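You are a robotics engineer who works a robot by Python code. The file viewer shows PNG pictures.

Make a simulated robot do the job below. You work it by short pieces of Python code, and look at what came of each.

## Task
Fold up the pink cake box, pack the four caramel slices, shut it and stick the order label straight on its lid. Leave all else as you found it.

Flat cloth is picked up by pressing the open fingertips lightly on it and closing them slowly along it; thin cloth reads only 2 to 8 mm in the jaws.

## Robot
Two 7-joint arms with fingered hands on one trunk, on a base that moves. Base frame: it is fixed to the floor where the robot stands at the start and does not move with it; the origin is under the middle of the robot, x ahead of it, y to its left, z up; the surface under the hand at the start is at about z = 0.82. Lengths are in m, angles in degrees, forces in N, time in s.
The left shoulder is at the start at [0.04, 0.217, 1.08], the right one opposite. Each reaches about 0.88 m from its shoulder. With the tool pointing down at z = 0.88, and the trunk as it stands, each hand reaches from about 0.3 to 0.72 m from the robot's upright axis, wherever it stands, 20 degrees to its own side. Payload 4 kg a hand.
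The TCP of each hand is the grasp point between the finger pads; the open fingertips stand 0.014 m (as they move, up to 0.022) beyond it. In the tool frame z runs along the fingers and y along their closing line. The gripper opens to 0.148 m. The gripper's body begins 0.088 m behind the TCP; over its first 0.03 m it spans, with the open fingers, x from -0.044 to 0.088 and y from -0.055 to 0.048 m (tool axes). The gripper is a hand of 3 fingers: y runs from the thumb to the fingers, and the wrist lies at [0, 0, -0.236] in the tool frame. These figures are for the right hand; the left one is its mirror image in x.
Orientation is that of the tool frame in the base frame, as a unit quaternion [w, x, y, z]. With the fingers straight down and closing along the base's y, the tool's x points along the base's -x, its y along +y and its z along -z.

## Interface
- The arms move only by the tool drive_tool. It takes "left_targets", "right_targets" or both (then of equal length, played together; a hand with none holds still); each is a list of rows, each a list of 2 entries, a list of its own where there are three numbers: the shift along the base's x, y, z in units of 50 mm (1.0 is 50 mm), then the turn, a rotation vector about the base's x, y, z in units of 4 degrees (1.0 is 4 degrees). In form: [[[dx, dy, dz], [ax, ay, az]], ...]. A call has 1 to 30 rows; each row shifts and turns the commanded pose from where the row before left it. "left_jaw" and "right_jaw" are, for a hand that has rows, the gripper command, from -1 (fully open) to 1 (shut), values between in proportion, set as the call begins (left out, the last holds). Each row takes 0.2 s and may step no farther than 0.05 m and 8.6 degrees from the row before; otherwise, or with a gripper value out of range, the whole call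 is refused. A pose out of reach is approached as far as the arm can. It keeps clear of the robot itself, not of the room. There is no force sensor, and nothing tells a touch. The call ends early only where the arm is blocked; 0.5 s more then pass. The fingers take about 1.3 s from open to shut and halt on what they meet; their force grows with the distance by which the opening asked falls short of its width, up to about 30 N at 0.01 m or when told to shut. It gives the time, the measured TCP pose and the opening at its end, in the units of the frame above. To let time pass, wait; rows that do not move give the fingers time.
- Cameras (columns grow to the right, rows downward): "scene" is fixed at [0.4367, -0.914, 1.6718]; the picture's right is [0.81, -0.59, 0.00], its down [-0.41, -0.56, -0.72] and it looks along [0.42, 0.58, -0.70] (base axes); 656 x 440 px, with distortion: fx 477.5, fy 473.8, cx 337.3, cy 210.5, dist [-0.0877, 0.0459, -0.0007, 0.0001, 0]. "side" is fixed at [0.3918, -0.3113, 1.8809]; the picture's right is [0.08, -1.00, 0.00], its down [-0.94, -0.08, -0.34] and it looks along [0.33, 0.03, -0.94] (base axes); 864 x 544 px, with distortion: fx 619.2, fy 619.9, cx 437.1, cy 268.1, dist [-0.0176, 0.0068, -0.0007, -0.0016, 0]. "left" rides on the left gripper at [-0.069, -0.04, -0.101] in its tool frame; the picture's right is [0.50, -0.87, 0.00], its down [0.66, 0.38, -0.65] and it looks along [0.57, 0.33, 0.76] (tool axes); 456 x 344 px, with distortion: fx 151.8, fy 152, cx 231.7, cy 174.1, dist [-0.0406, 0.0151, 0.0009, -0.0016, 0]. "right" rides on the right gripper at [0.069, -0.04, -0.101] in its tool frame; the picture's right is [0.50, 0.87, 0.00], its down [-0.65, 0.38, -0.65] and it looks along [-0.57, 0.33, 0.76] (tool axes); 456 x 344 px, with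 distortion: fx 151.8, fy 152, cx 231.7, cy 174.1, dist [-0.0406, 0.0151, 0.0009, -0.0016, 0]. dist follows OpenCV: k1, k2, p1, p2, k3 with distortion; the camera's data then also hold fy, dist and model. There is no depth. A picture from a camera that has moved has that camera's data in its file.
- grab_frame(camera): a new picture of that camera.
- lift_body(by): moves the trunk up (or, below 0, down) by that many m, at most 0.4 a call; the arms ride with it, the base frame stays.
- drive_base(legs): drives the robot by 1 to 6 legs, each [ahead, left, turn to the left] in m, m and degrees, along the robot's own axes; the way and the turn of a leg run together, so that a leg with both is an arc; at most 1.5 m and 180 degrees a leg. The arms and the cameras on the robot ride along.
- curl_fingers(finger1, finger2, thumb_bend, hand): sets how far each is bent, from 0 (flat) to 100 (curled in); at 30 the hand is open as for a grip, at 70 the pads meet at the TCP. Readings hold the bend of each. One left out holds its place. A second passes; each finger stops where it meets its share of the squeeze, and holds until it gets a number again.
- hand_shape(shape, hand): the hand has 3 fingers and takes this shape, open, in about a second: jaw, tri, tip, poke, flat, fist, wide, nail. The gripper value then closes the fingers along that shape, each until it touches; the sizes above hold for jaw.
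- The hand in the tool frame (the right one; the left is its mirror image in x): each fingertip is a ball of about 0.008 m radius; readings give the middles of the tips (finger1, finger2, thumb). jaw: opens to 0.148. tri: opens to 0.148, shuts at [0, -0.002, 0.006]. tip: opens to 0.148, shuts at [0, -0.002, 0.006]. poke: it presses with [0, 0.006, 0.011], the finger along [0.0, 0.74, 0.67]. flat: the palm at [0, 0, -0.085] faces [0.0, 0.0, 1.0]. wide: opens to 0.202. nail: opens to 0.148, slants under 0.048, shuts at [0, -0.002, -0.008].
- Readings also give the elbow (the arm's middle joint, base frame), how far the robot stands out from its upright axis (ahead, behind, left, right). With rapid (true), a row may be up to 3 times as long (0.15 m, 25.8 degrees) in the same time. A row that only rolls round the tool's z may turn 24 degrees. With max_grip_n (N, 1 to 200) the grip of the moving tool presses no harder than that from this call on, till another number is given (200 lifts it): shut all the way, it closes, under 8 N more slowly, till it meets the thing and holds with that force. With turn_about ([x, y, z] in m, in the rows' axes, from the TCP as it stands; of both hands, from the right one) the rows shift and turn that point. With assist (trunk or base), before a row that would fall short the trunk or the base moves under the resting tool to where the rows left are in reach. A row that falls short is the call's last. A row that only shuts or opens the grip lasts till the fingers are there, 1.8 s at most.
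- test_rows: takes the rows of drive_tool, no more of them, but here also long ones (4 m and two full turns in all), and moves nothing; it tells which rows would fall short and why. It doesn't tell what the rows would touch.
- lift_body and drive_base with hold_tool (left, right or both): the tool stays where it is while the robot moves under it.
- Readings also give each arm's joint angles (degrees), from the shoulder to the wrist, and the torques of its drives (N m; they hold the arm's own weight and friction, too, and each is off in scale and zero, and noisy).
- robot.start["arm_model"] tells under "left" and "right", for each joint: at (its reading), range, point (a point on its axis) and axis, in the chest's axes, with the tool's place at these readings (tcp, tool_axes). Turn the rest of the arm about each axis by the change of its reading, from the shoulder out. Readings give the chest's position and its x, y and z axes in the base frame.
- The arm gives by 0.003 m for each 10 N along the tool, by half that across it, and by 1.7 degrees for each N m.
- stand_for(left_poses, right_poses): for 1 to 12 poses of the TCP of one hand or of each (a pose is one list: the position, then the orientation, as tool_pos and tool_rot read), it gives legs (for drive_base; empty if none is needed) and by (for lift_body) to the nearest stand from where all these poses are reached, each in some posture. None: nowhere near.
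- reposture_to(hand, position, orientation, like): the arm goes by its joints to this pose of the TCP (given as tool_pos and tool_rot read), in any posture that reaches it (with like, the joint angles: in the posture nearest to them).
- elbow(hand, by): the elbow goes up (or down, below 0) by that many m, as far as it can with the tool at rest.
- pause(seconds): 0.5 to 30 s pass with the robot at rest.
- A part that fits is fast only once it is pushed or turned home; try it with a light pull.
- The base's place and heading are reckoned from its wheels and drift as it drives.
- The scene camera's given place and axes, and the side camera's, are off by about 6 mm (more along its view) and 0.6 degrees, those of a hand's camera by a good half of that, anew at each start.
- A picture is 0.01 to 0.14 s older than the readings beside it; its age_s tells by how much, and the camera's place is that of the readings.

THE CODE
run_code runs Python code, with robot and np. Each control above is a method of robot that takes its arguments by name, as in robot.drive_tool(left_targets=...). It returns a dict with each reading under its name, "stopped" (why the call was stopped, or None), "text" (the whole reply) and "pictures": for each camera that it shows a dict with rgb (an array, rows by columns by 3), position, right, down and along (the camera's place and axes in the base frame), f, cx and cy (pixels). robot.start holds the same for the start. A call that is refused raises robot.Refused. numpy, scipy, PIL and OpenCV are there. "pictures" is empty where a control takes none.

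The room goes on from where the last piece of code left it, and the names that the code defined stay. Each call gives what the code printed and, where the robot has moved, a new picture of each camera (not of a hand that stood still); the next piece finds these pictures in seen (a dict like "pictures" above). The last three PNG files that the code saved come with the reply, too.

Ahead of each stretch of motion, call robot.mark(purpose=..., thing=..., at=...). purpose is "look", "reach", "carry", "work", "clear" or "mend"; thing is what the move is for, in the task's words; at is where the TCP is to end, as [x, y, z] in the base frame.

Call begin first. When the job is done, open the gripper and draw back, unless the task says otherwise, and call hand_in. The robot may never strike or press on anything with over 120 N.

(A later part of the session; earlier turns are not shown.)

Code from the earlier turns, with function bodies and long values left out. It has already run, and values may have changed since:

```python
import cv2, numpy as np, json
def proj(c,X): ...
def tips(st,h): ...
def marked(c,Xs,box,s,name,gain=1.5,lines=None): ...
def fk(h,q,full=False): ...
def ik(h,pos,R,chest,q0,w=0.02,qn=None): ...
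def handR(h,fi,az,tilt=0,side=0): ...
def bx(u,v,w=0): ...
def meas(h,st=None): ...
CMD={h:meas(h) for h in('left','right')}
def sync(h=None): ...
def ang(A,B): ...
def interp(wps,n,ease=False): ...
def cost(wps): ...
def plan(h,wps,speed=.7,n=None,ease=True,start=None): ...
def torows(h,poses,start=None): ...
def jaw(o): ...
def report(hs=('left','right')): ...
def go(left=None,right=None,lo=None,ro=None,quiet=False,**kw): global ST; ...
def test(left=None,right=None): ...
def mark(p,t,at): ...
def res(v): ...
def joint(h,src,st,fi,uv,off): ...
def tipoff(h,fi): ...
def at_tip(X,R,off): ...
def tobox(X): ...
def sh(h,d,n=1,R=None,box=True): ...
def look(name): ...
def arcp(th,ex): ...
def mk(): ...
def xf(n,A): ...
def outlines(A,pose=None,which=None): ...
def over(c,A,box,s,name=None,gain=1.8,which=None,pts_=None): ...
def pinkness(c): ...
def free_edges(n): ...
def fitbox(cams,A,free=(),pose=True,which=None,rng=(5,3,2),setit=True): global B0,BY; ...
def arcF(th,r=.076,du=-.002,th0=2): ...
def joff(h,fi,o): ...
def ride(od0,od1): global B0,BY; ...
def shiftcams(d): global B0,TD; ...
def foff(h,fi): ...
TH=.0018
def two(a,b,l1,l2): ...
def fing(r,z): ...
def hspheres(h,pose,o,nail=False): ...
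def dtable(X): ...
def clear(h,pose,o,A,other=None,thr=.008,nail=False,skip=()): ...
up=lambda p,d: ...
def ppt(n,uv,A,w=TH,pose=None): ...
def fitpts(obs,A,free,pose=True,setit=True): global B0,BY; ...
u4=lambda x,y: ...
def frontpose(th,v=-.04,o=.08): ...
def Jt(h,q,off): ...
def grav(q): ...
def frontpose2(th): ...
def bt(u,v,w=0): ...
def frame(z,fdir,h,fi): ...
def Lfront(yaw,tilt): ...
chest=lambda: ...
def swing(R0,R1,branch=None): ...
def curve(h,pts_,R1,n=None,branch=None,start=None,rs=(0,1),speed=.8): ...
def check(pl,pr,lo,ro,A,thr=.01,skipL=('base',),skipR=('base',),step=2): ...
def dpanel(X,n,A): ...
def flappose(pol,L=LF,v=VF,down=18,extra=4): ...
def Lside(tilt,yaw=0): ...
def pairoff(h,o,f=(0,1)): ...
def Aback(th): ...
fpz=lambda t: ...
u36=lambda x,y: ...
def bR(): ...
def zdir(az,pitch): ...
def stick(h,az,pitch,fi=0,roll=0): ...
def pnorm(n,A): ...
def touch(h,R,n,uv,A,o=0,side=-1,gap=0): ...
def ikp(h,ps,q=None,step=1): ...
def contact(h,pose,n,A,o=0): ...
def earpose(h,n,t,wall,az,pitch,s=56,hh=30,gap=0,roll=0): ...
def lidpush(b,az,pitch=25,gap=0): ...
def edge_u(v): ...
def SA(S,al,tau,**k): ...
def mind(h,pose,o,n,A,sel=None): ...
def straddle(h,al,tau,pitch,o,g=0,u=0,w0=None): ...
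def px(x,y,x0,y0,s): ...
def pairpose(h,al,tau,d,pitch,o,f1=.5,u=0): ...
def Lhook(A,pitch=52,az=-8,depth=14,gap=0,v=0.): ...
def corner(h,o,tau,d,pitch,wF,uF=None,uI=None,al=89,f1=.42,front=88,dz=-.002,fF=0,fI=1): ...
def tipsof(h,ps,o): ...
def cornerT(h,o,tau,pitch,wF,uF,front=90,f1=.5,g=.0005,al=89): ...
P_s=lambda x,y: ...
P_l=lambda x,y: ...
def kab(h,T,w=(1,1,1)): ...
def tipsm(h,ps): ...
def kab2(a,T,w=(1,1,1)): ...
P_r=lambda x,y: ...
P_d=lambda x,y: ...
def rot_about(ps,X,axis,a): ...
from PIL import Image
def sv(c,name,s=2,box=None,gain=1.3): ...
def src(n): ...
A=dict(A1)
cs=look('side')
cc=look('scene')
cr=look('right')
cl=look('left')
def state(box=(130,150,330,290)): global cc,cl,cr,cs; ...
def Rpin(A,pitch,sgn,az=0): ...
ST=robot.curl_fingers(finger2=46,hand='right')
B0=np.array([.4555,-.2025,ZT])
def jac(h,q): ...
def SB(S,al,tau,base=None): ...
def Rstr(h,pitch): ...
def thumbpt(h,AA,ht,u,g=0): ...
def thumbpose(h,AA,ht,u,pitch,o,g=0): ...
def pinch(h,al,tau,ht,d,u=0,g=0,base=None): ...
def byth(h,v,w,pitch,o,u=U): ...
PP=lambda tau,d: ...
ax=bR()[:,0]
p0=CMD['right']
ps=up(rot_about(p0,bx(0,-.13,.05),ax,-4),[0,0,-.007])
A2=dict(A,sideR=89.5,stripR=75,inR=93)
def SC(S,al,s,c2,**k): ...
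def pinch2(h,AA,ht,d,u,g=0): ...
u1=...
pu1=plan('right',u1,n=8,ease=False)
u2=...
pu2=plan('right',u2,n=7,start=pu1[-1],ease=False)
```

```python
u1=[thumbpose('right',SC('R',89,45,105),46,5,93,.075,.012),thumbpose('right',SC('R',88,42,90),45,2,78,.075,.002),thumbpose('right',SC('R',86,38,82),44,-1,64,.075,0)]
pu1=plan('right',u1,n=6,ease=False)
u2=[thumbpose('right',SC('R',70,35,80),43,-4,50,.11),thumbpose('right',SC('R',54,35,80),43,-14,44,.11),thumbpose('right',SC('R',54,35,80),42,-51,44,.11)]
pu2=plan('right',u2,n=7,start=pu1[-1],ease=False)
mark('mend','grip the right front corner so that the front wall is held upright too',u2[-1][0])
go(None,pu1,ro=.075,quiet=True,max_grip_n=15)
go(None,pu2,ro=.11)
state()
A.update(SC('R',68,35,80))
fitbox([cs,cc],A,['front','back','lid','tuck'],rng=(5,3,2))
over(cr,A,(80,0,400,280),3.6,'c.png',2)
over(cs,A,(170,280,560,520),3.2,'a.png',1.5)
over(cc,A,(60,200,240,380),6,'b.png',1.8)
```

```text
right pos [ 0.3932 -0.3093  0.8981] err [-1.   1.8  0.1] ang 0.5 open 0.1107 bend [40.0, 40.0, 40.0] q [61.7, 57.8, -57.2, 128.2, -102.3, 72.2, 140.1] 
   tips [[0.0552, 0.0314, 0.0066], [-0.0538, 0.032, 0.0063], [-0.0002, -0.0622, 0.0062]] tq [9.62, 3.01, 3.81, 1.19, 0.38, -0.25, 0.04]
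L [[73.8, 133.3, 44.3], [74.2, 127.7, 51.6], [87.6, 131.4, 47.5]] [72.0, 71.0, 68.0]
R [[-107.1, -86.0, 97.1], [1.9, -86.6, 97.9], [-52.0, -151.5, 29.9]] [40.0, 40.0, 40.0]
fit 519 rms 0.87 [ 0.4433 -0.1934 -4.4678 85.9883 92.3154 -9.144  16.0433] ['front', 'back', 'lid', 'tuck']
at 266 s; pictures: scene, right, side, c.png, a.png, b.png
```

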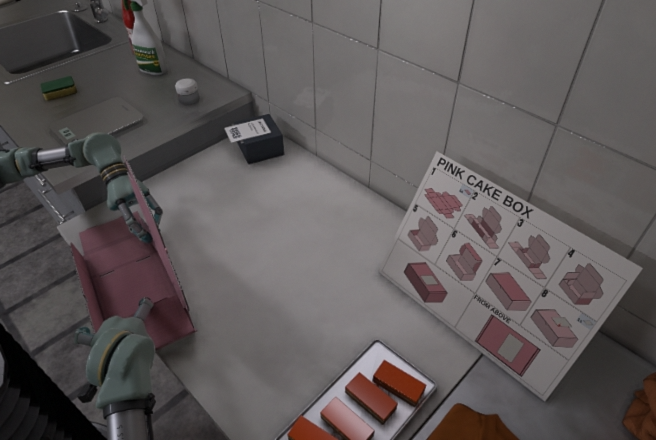

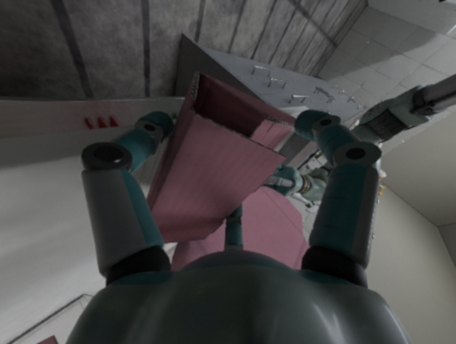

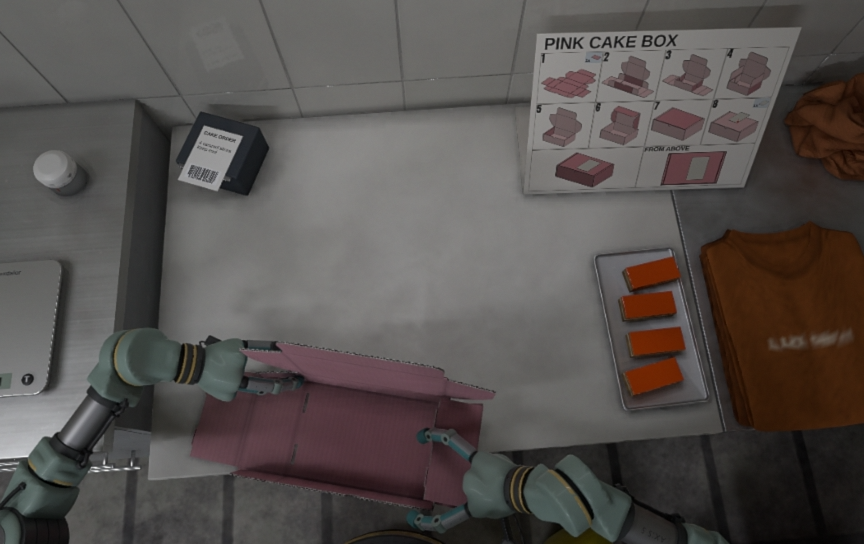

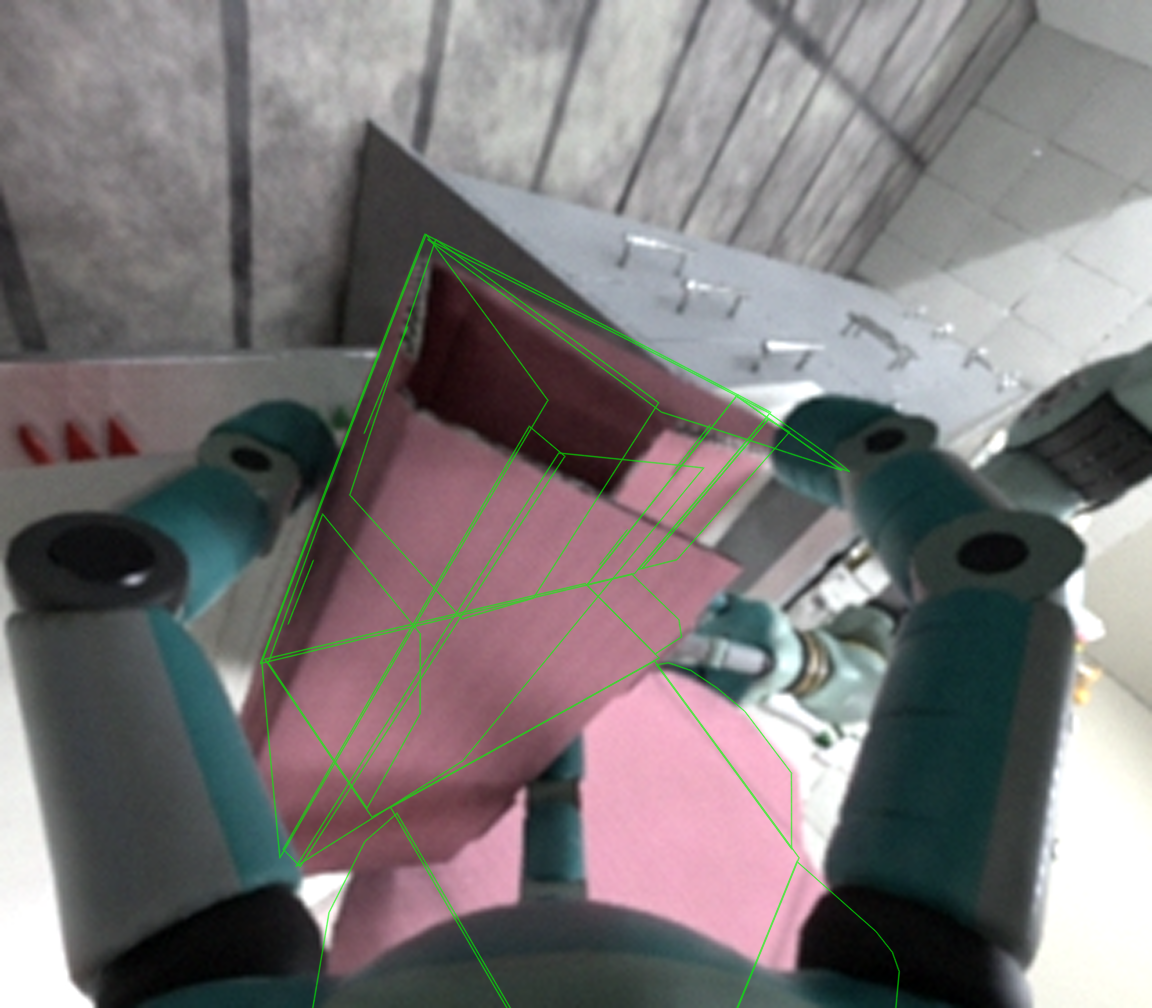

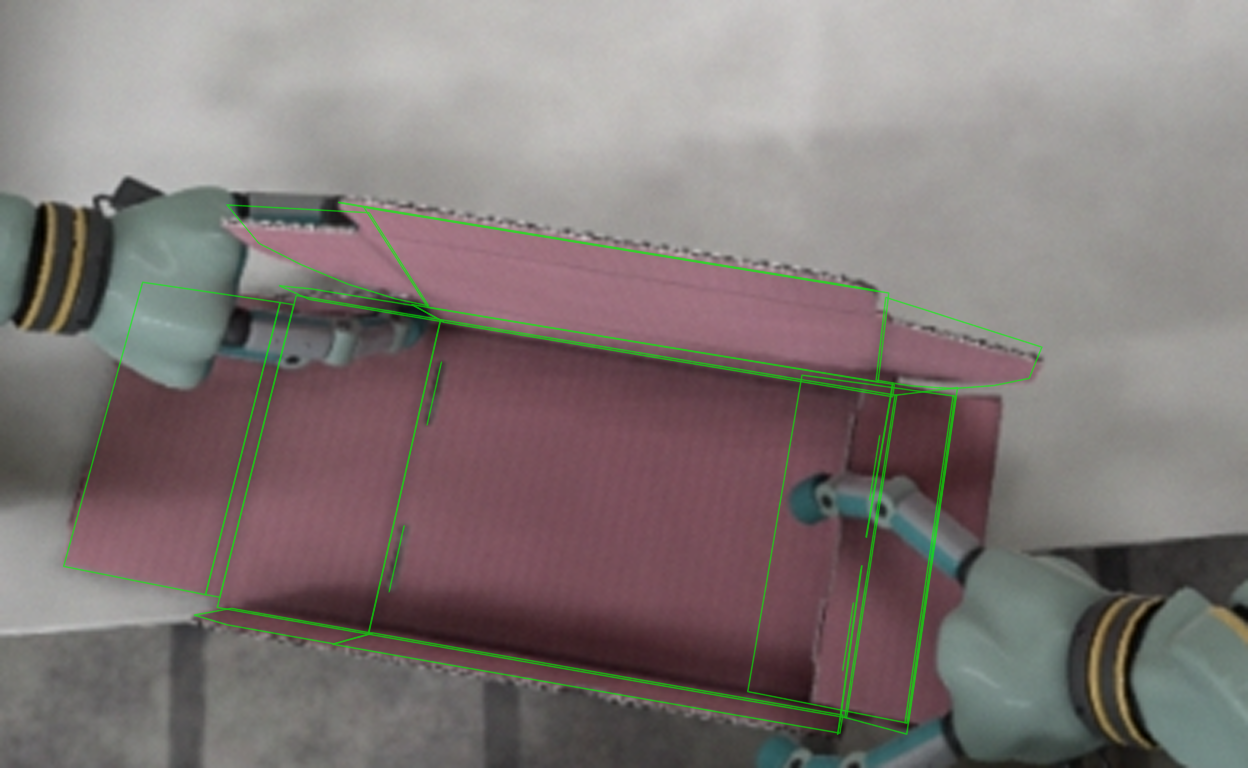

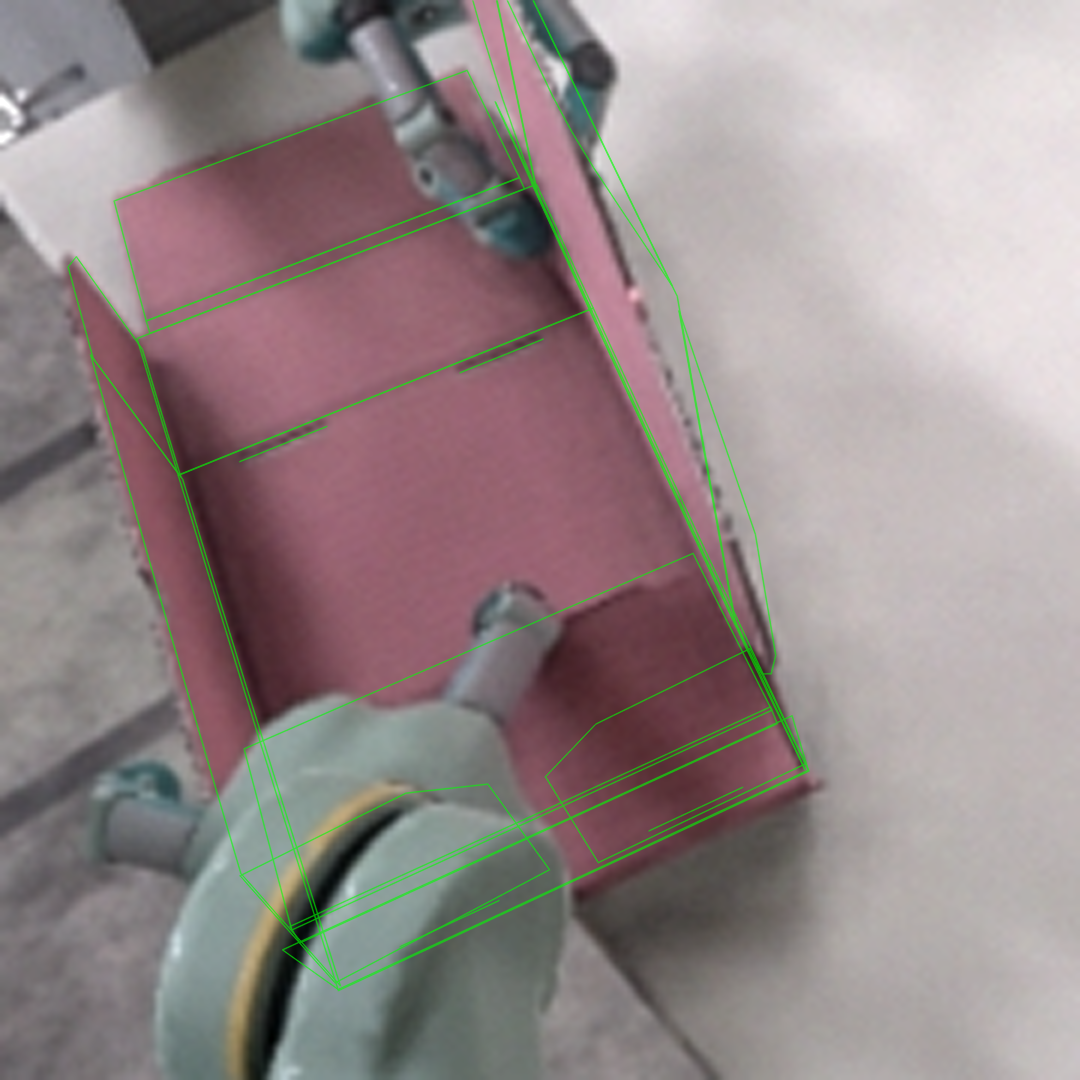

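```python
A.update(lid=-2,tuck=2,back=90.5,front=85,sideR=50,stripR=35,inR=68)
fitbox([cs,cc],A,['front','back','lid','tuck'],rng=(4,3,2))
obs=[(cc,'sideR',(80,-200.5),px(822,785,60,200,6)),(cc,'inR',(73.5,-283),px(690,572,60,200,6)),(cs,'inR',(75,-208),px(1000,398,170,280,3.2)),(cs,'inR',(73.5,-283),px(858,392,170,280,3.2)),(cs,'inR',(-73.5,-283),px(812,700,170,280,3.2)),
(cr,'inR',(-73.5,-283),px(741,570,80,0,3.6)),(cr,'inR',(-75,-208),px(412,408,80,0,3.6))]
fitpts(obs,A,['sideR','stripR','inR'],pose=False)
over(cr,A,(80,0,400,280),3.6,'c.png',2)
over(cs,A,(170,280,560,520),3.2,'a.png',1.5)
print(clear('right',meas('right'),.11,A,thr=.02))
print('R',(tobox(tips(ST,'right'))*1000).round(1).tolist())
for n,uv in (('sideR',(0,-200.5)),('inR',(0,-208)),('inR',(0,-283))): print(tobox(ppt(n,[uv],A,TH/2)).round(4))
print(edge_u(-.122),edge_u(0),edge_u(.122))
```

```text
fit 638 rms 0.78 [ 0.4437 -0.1938 -4.3879 85.6949 91.014  -2.9112  2.5163] ['front', 'back', 'lid', 'tuck']
pts [ 0.4437 -0.1938 -4.3879] {'sideR': np.float64(52.8), 'stripR': np.float64(22.5), 'inR': np.float64(77.6)} res [1.3 2.6 1.9 5.2 1.  5.6 2.3]
front:f0d 15 | sideR:f2p 15,f2m 13,f2d 2 | stripR:f2p 14,f2m 13 | inR:f0d 17,f1m 1,f1d -1,f2p 14,f2m 15
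R [[-97.8, -94.8, 97.1], [11.1, -90.1, 97.9], [-39.6, -157.6, 29.9]]
[-0.     -0.1694  0.0634]
[-0.     -0.1714  0.0707]
[ 0.     -0.1046  0.1049]
-0.006854351589209289 -0.036354663364533885 -0.06585497513985843
at 266 s; pictures: c.png, a.png
```

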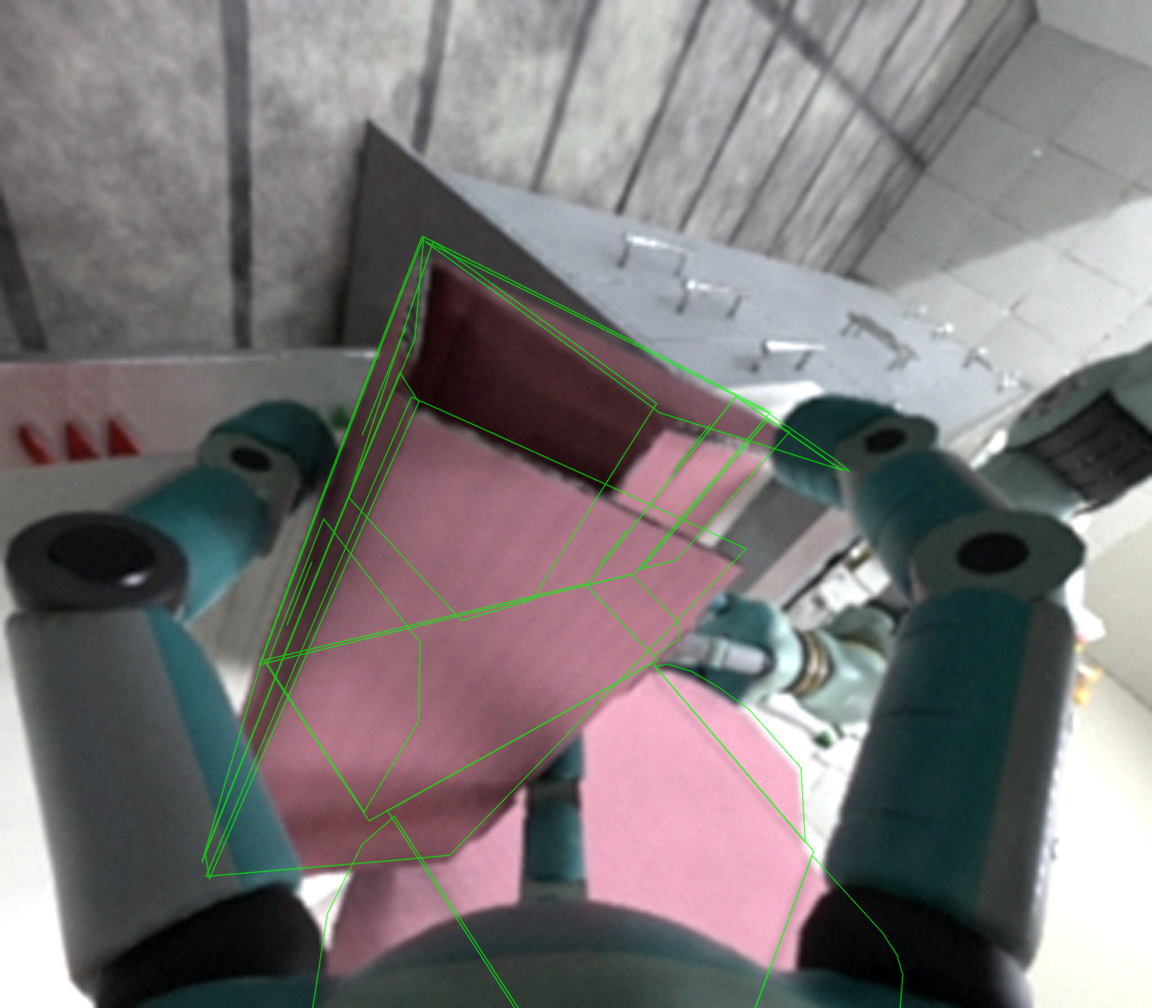

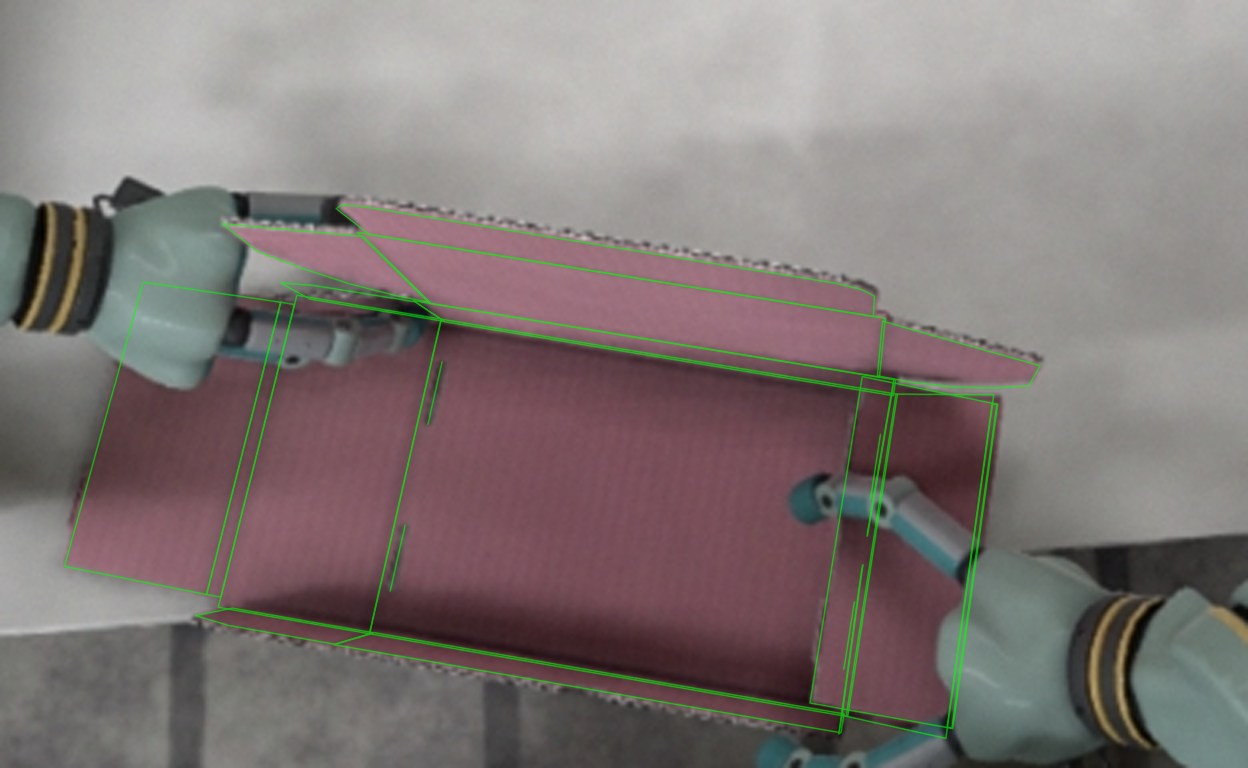

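```python
bb=(175,70,245,140)
marked(cr,None,bb,14,'a.png',2.4)
over(cr,SC('R',52,50,52),bb,14,'b.png',2.4,which=['sideR','stripR','inR'])
over(cr,SC('R',52,25,77),bb,14,'c.png',2.4,which=['sideR','stripR','inR'])
print(tobox(cr['position']))
```

```text
[-0.10210209 -0.22193756  0.12260101]
at 266 s; pictures: a.png, b.png, c.png
```

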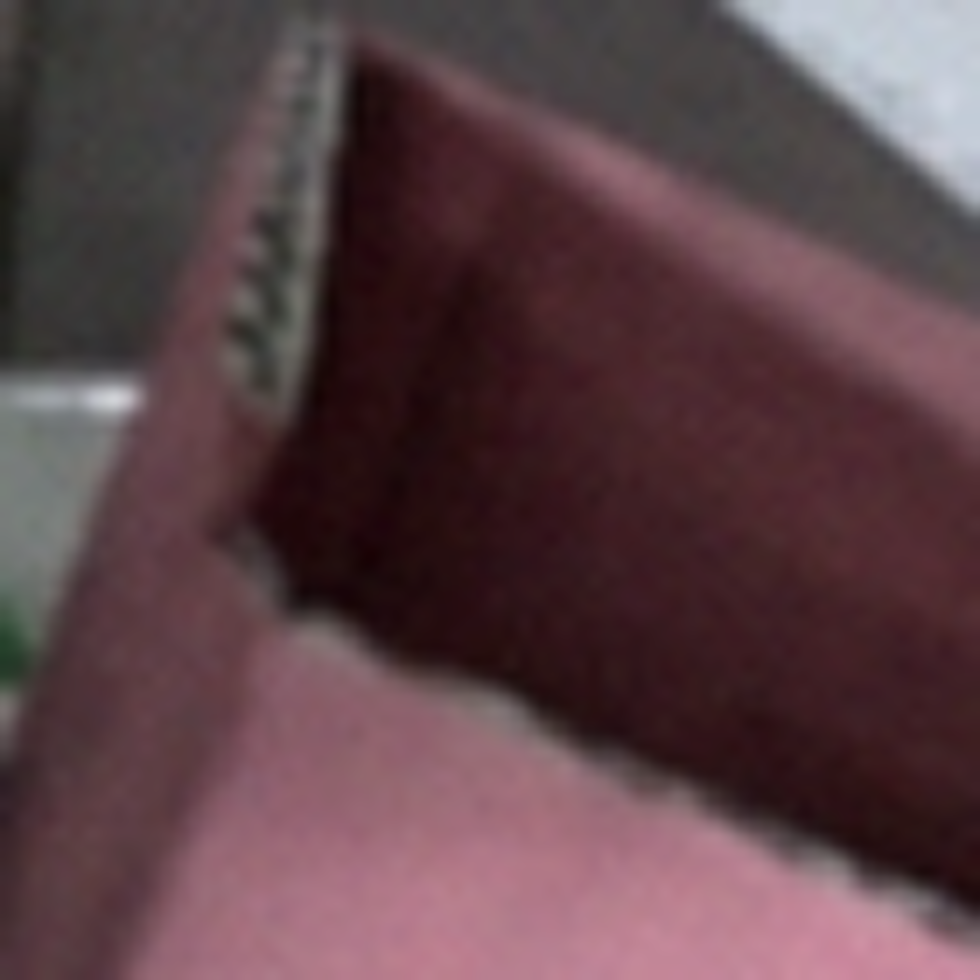

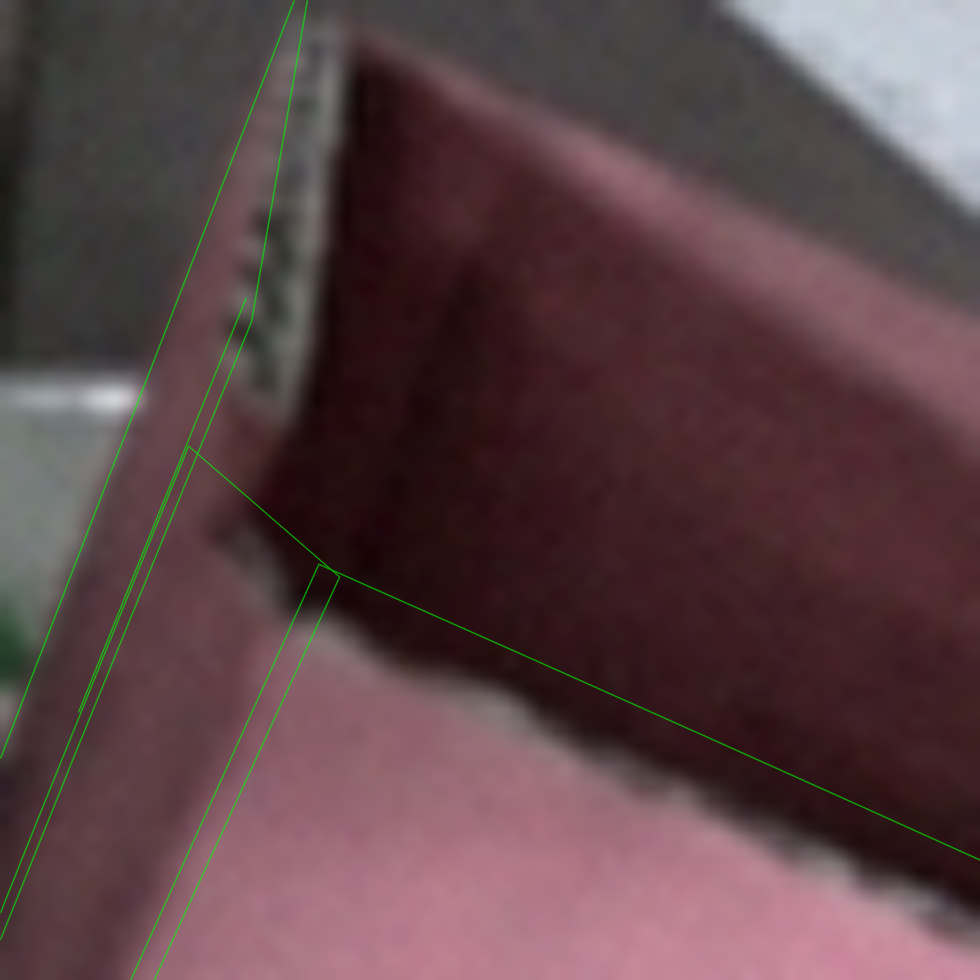

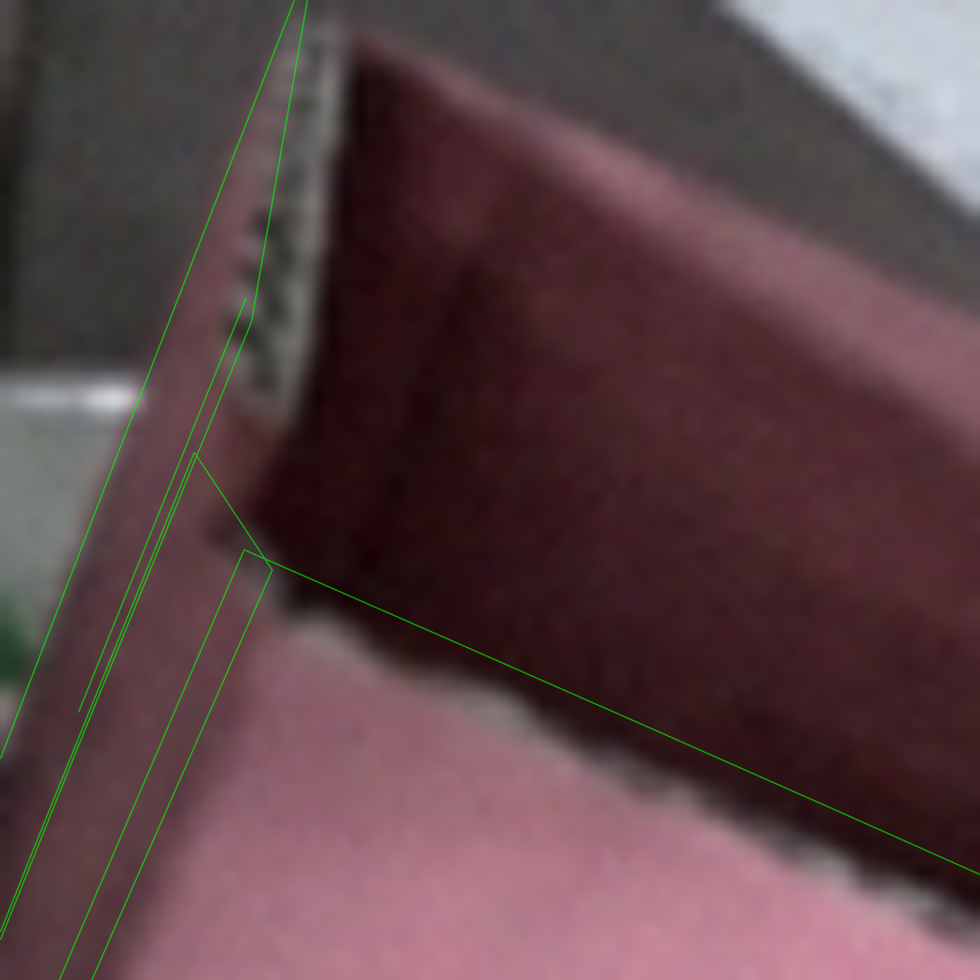

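```python
def rect(c,us,vs,w=TH):
    UU,VV=np.meshgrid(us,vs,indexing='ij'); X=B0+np.c_[UU.ravel()/1000,VV.ravel()/1000,np.full(UU.size,w)]@bR().T
    p=proj(c,X).astype(np.float32); return cv2.remap(c['rgb'],p[:,0].reshape(UU.shape),p[:,1].reshape(UU.shape),cv2.INTER_CUBIC)
us=np.arange(95,-85,-.2); vs=np.arange(260,95,-.2)
im=rect(cl,us,vs); im=np.clip(im.astype(float)*2,0,255).astype(np.uint8)
for v in range(100,260,10):
    j=int((260-v)/.2); im[:12,j]=(0,255,0); cv2.putText(im,str(v),(j-14,26),cv2.FONT_HERSHEY_SIMPLEX,.4,(0,255,0),1)
Image.fromarray(im).save('a.png')
g=rect(cl,np.arange(60,20,-.2),vs).astype(float).mean((0,2))
from scipy.ndimage import gaussian_filter1d as gf
d=g-gf(g,15)
print([(round(vs[i],1),round(d[i],2)) for i in range(3,len(d)-3) if d[i]==d[i-3:i+4].min() and d[i]<-.3])
us=np.arange(95,-95,-.25); vs2=np.arange(300,95,-.25)
im=rect(cs,us,vs2); im=np.clip(im.astype(float)*2,0,255).astype(np.uint8)
for v in range(100,300,10):
    j=int((300-v)/.25); im[:12,j]=(0,255,0); cv2.putText(im,str(v),(j-14,26),cv2.FONT_HERSHEY_SIMPLEX,.4,(0,255,0),1)
Image.fromarray(im).save('b.png')
print(tobox(cl['position']))
```

```text
[(np.float64(230.0), np.float64(-8.47)), (np.float64(203.2), np.float64(-4.66)), (np.float64(196.4), np.float64(-4.92)), (np.float64(182.4), np.float64(-1.27)), (np.float64(174.6), np.float64(-1.21)), (np.float64(166.8), np.float64(-0.77)), (np.float64(159.2), np.float64(-0.99)), (np.float64(151.2), np.float64(-0.56)), (np.float64(144.0), np.float64(-0.5)), (np.float64(119.0), np.float64(-0.41)), (np.float64(112.6), np.float64(-0.75))]
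[0.11127485 0.25892262 0.05212696]
at 266 s; pictures: a.png, b.png
```

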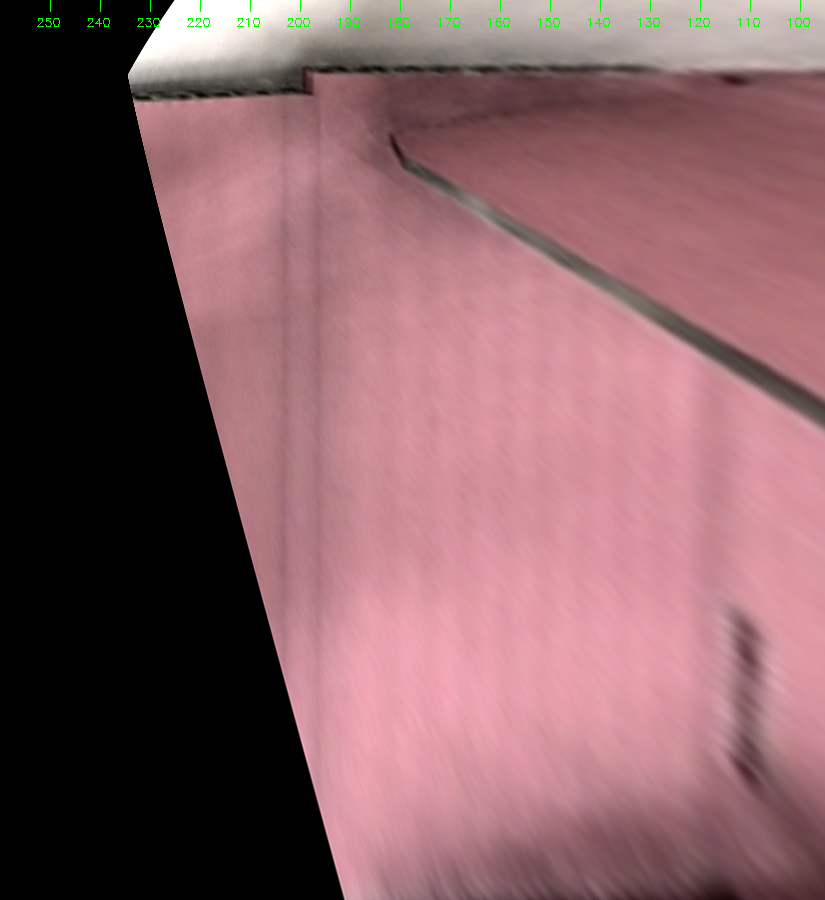

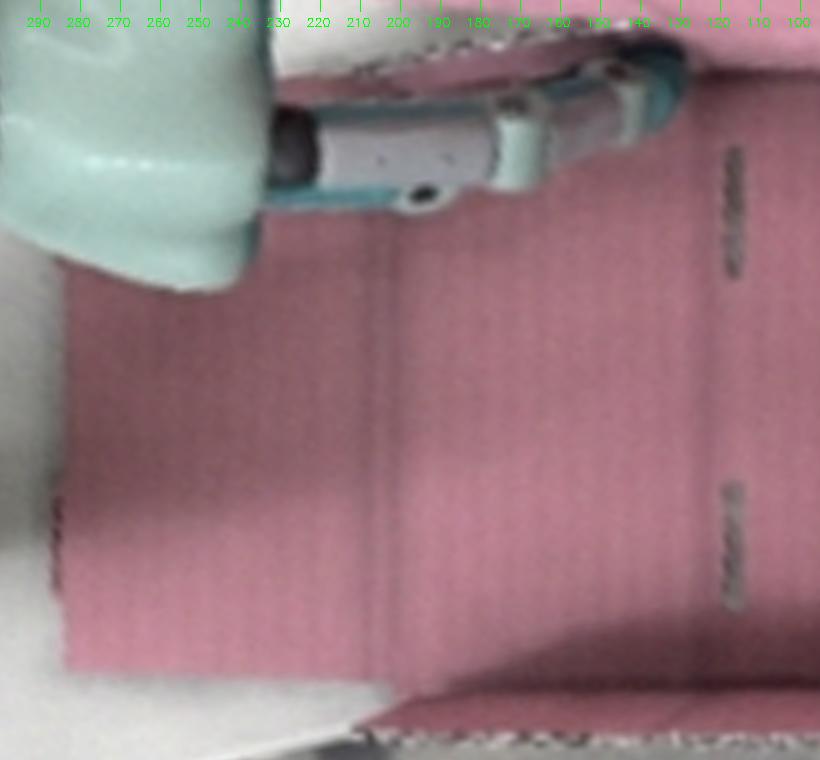

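```python
A.update(SC('R',52,28,74))
S_=lambda al: SC('R',al,28,74)
U=-51
w1=[thumbpose('right',S_(52),43,U,33,.125,.004)]
p1=plan('right',w1,n=3,ease=False)
seq=[(55,42,34),(61,42,36),(68,41,39),(75,40,43)]
p2=[thumbpose('right',S_(al),ht,U+i*.7,pi,.125) for i,(al,ht,pi) in enumerate(seq)]
seq3=[(81,40,47),(86,39,51),(90,39,55),(92,39,60),(93,39,64),(93,39,67)]
p3=[thumbpose('right',S_(al),ht,U+3+i*.6,pi,.10) for i,(al,ht,pi) in enumerate(seq3)]
for p in p1: print(clear('right',p,.125,S_(52),thr=.009,skip=('base',)))
print('--')
for p,s in zip(p2,seq): print(clear('right',p,.125,S_(s[0]),thr=.009,skip=('base',)))
print('--')
for p,s in zip(p3,seq3): print(tipsof('right',p,.1),clear('right',p,.10,S_(min(s[0],90)),thr=.012,skip=('base',)))
allp=[CMD['right']]+p1+p2+p3
print([round(cost(allp[i:i+2]),2) for i in range(len(allp)-1)])
print([(q.tolist(),e) for q,e in ikp('right',allp)][::2])
```

```text
sideR:f2d 9 | inR:f1m 9,f1d 1
sideR:f2d 7 | inR:f1d 1
sideR:f2d 4 | inR:f1d 3
--
sideR:f2d 0 | inR:f1d 7
sideR:f2d -0
sideR:f2d 0
sideR:f2d 0
--
[[-0.098, -0.074, 0.098], [0.002, -0.074, 0.098], [-0.048, -0.137, 0.039]] earFR:f2d 9 | sideR:f2d 0 | inR:f1d 7
[[-0.098, -0.066, 0.094], [0.003, -0.066, 0.094], [-0.047, -0.134, 0.039]] front:f0d 12 | earFR:f2d 5 | sideR:f2d 0 | inR:f1d 7
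[[-0.097, -0.06, 0.09], [0.003, -0.06, 0.09], [-0.047, -0.131, 0.04]] front:f0d 8 | earFR:f2d 3 | sideR:f2d 0 | inR:f1d 7
[[-0.096, -0.054, 0.084], [0.004, -0.054, 0.084], [-0.046, -0.13, 0.04]] front:f0d 4 | earFR:f2d 1 | sideR:f2d -1 | inR:f1d 2
[[-0.096, -0.051, 0.078], [0.005, -0.051, 0.078], [-0.046, -0.129, 0.04]] front:f0d 1 | earFR:f2d 1 | sideR:f2d -2 | inR:f1d -3
[[-0.095, -0.049, 0.074], [0.005, -0.049, 0.074], [-0.045, -0.129, 0.04]] front:f0d 0 | earFR:f2d 1 | sideR:f2d -2 | inR:f1m 12,f1d -6
[np.float64(0.44), np.float64(0.44), np.float64(0.44), np.float64(0.14), np.float64(0.23), np.float64(0.35), np.float64(0.47), np.float64(0.47), np.float64(0.47), np.float64(0.47), np.float64(0.58), np.float64(0.47), np.float64(0.35)]
[([62.0, 57.0, -58.0, 126.0, -102.0, 73.0, 138.0], np.float64(0.0001)), ([55.0, 61.0, -53.0, 128.0, -96.0, 64.0, 138.0], np.float64(0.0)), ([53.0, 61.0, -52.0, 130.0, -96.0, 60.0, 139.0], np.float64(0.0)), ([59.0, 58.0, -55.0, 130.0, -102.0, 67.0, 145.0], np.float64(0.0)), ([66.0, 53.0, -60.0, 130.0, -109.0, 76.0, 149.0], np.float64(0.0)), ([72.0, 48.0, -65.0, 128.0, -115.0, 85.0, 153.0], np.float64(0.0)), ([79.0, 42.0, -71.0, 126.0, -119.0, 93.0, 154.0], np.float64(0.0))]
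at 266 s; pictures: none, as the robot has not moved
```

```python
seq3=[(81,40,46),(86,39,49),(90,39,52),(93,39,54)]
p3=[thumbpose('right',S_(al),ht,U+3+i*1.0,pi,.10) for i,(al,ht,pi) in enumerate(seq3)]
mark('work','stand the right side wall up',p3[-1][0])
go(None,p1+p2,ro=.125,quiet=True)
go(None,p3,ro=.10)
state()
A.update(S_(88))
fitbox([cs,cc],A,['front','back','lid','tuck'],rng=(5,3,2))
over(cr,A,(80,0,400,280),3.6,'c.png',2)
over(cs,A,(170,280,560,520),3.2,'a.png',1.5)
print('R',(tobox(tips(ST,'right'))*1000).round(1).tolist())
```

```text
right pos [ 0.3912 -0.2766  0.8994] err [-1.1 -0.7  1.1] ang 0.5 open 0.0916 bend [47.0, 47.0, 43.0] q [73.2, 48.1, -65.4, 129.7, -114.2, 83.6, 154.3] 
   tips [[0.0443, 0.0245, 0.0058], [-0.0429, 0.0246, 0.0059], [0.0002, -0.0593, 0.0066]] tq [11.85, 0.38, 4.25, 0.74, -0.1, -0.78, 0.01]
L [[73.4, 132.7, 44.3], [74.0, 127.1, 51.6], [87.2, 131.6, 47.5]] [72.0, 71.0, 68.0]
R [[-90.2, -63.1, 90.1], [-3.0, -63.3, 89.8], [-46.5, -130.9, 40.5]] [47.0, 47.0, 43.0]
fit 629 rms 0.96 [ 0.4431 -0.1944 -4.4513 85.7832 90.1998 -2.178   2.3978] ['front', 'back', 'lid', 'tuck']
R [[-89.6, -62.5, 90.1], [-2.4, -62.7, 89.8], [-45.9, -130.3, 40.5]]
at 269 s; pictures: scene, right, side, c.png, a.png
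```

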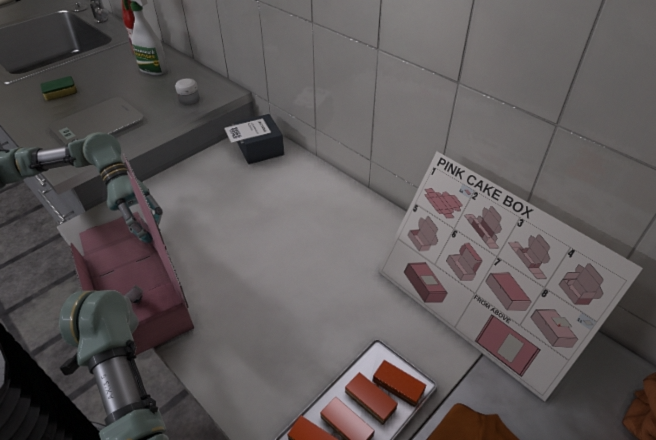

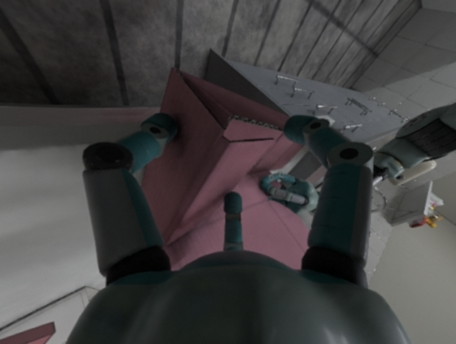

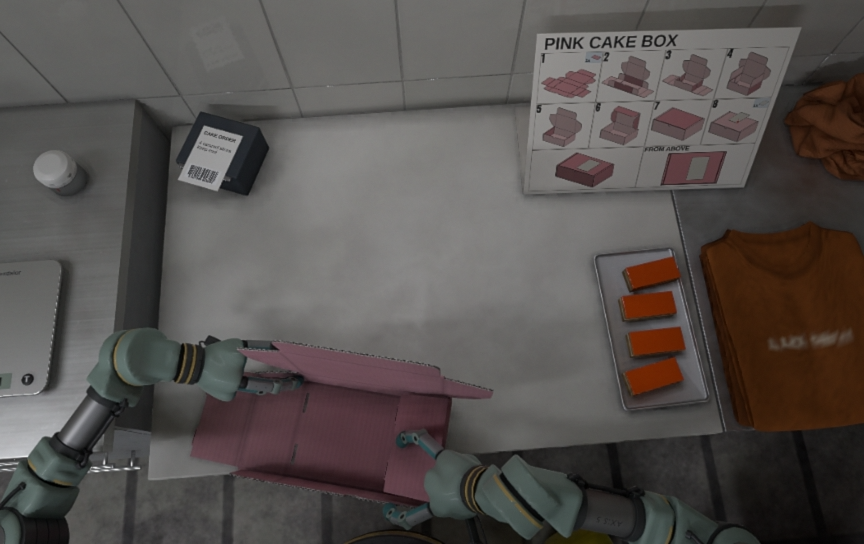

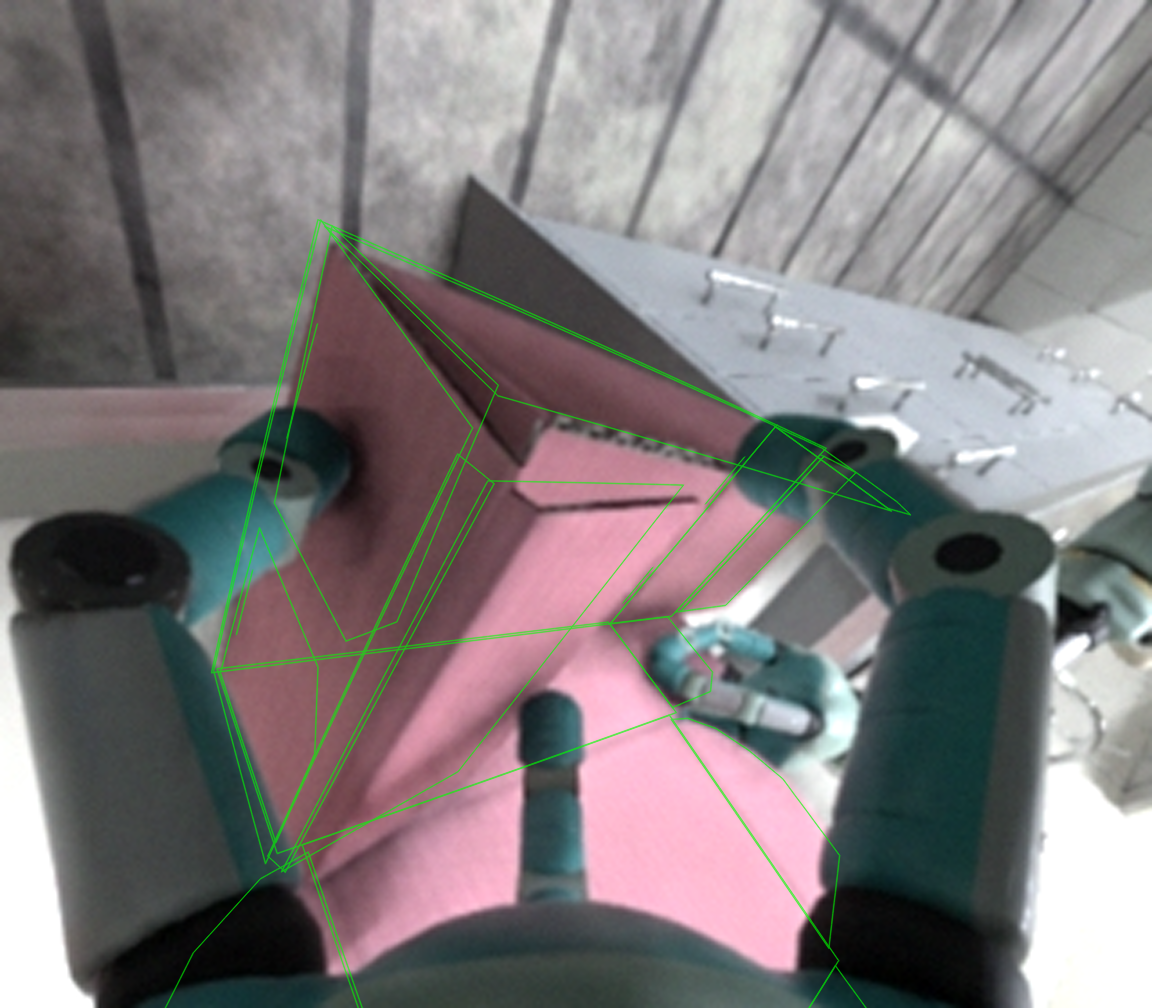

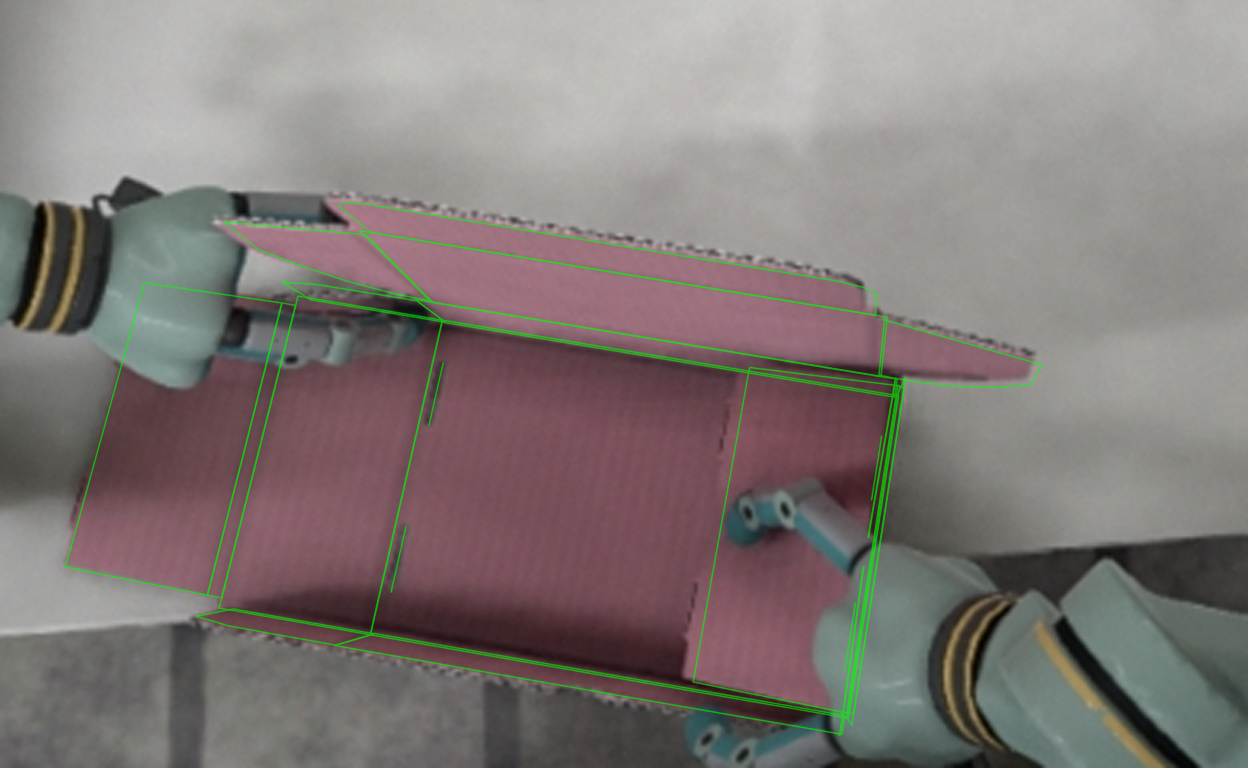

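```python
mark('work','roll the right inner wall over into its slots',bx(-.046,-.117,.04))
ST=robot.curl_fingers(finger1=39,finger2=61,hand='right'); report(['right'])
print('R',(tobox(tips(ST,'right'))*1000).round(1).tolist())
ax=bR()[:,0]
Th=tips(ST,'right')[2]
ps=up(rot_about(CMD['right'],Th,ax,-17),[0,0,-.002])
print(tipsm('right',ps),ikp('right',[ps]))
go(None,plan('right',[ps],n=4))
state()
A.update(SC('R',90,42,80))
over(cr,A,(80,0,400,280),3.6,'c.png',2)
over(cs,A,(170,280,560,520),3.2,'a.png',1.5)
```

```text
right pos [ 0.3912 -0.2755  0.8993] err [-1.1  0.4  1. ] ang 0.4 open 0.0936 bend [39.0, 62.0, 44.0] q [73.2, 48.0, -65.4, 129.8, -114.4, 83.5, 154.5] 
   tips [[0.0564, 0.0334, 0.0065], [-0.021, 0.0122, 0.0036], [0.0, -0.0602, 0.0065]] tq [11.16, 0.76, 4.18, 0.69, 0.04, -0.67, 0.02]
R [[-101.7, -53.7, 94.6], [-24.4, -72.9, 84.5], [-45.7, -129.9, 39.8]]
[[-0.1008, -0.0419, 0.0672], [-0.0234, -0.0629, 0.063], [-0.0443, -0.1304, 0.0367]] [(array([  83.,   37.,  -76.,  124., -121.,   98.,  155.]), np.float64(0.0))]
right pos [ 0.3924 -0.2674  0.8837] err [-0.6 -1.1  2.2] ang 0.3 open 0.093 bend [39.0, 61.0, 44.0] q [83.7, 37.5, -75.8, 125.7, -120.9, 98.8, 156.9] 
   tips [[0.0564, 0.0334, 0.0065], [-0.0211, 0.0112, 0.0074], [0.0, -0.0602, 0.0065]] tq [12.01, -0.63, 3.97, 0.21, -0.09, -0.52, -0.02]
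L [[73.5, 133.3, 45.7], [74.1, 127.7, 53.0], [87.3, 132.2, 48.9]] [72.0, 71.0, 68.0]
R [[-101.2, -42.8, 69.6], [-23.8, -63.7, 61.3], [-45.1, -131.4, 38.8]] [39.0, 61.0, 44.0]
at 272 s; pictures: scene, right, side, c.png, a.png
```

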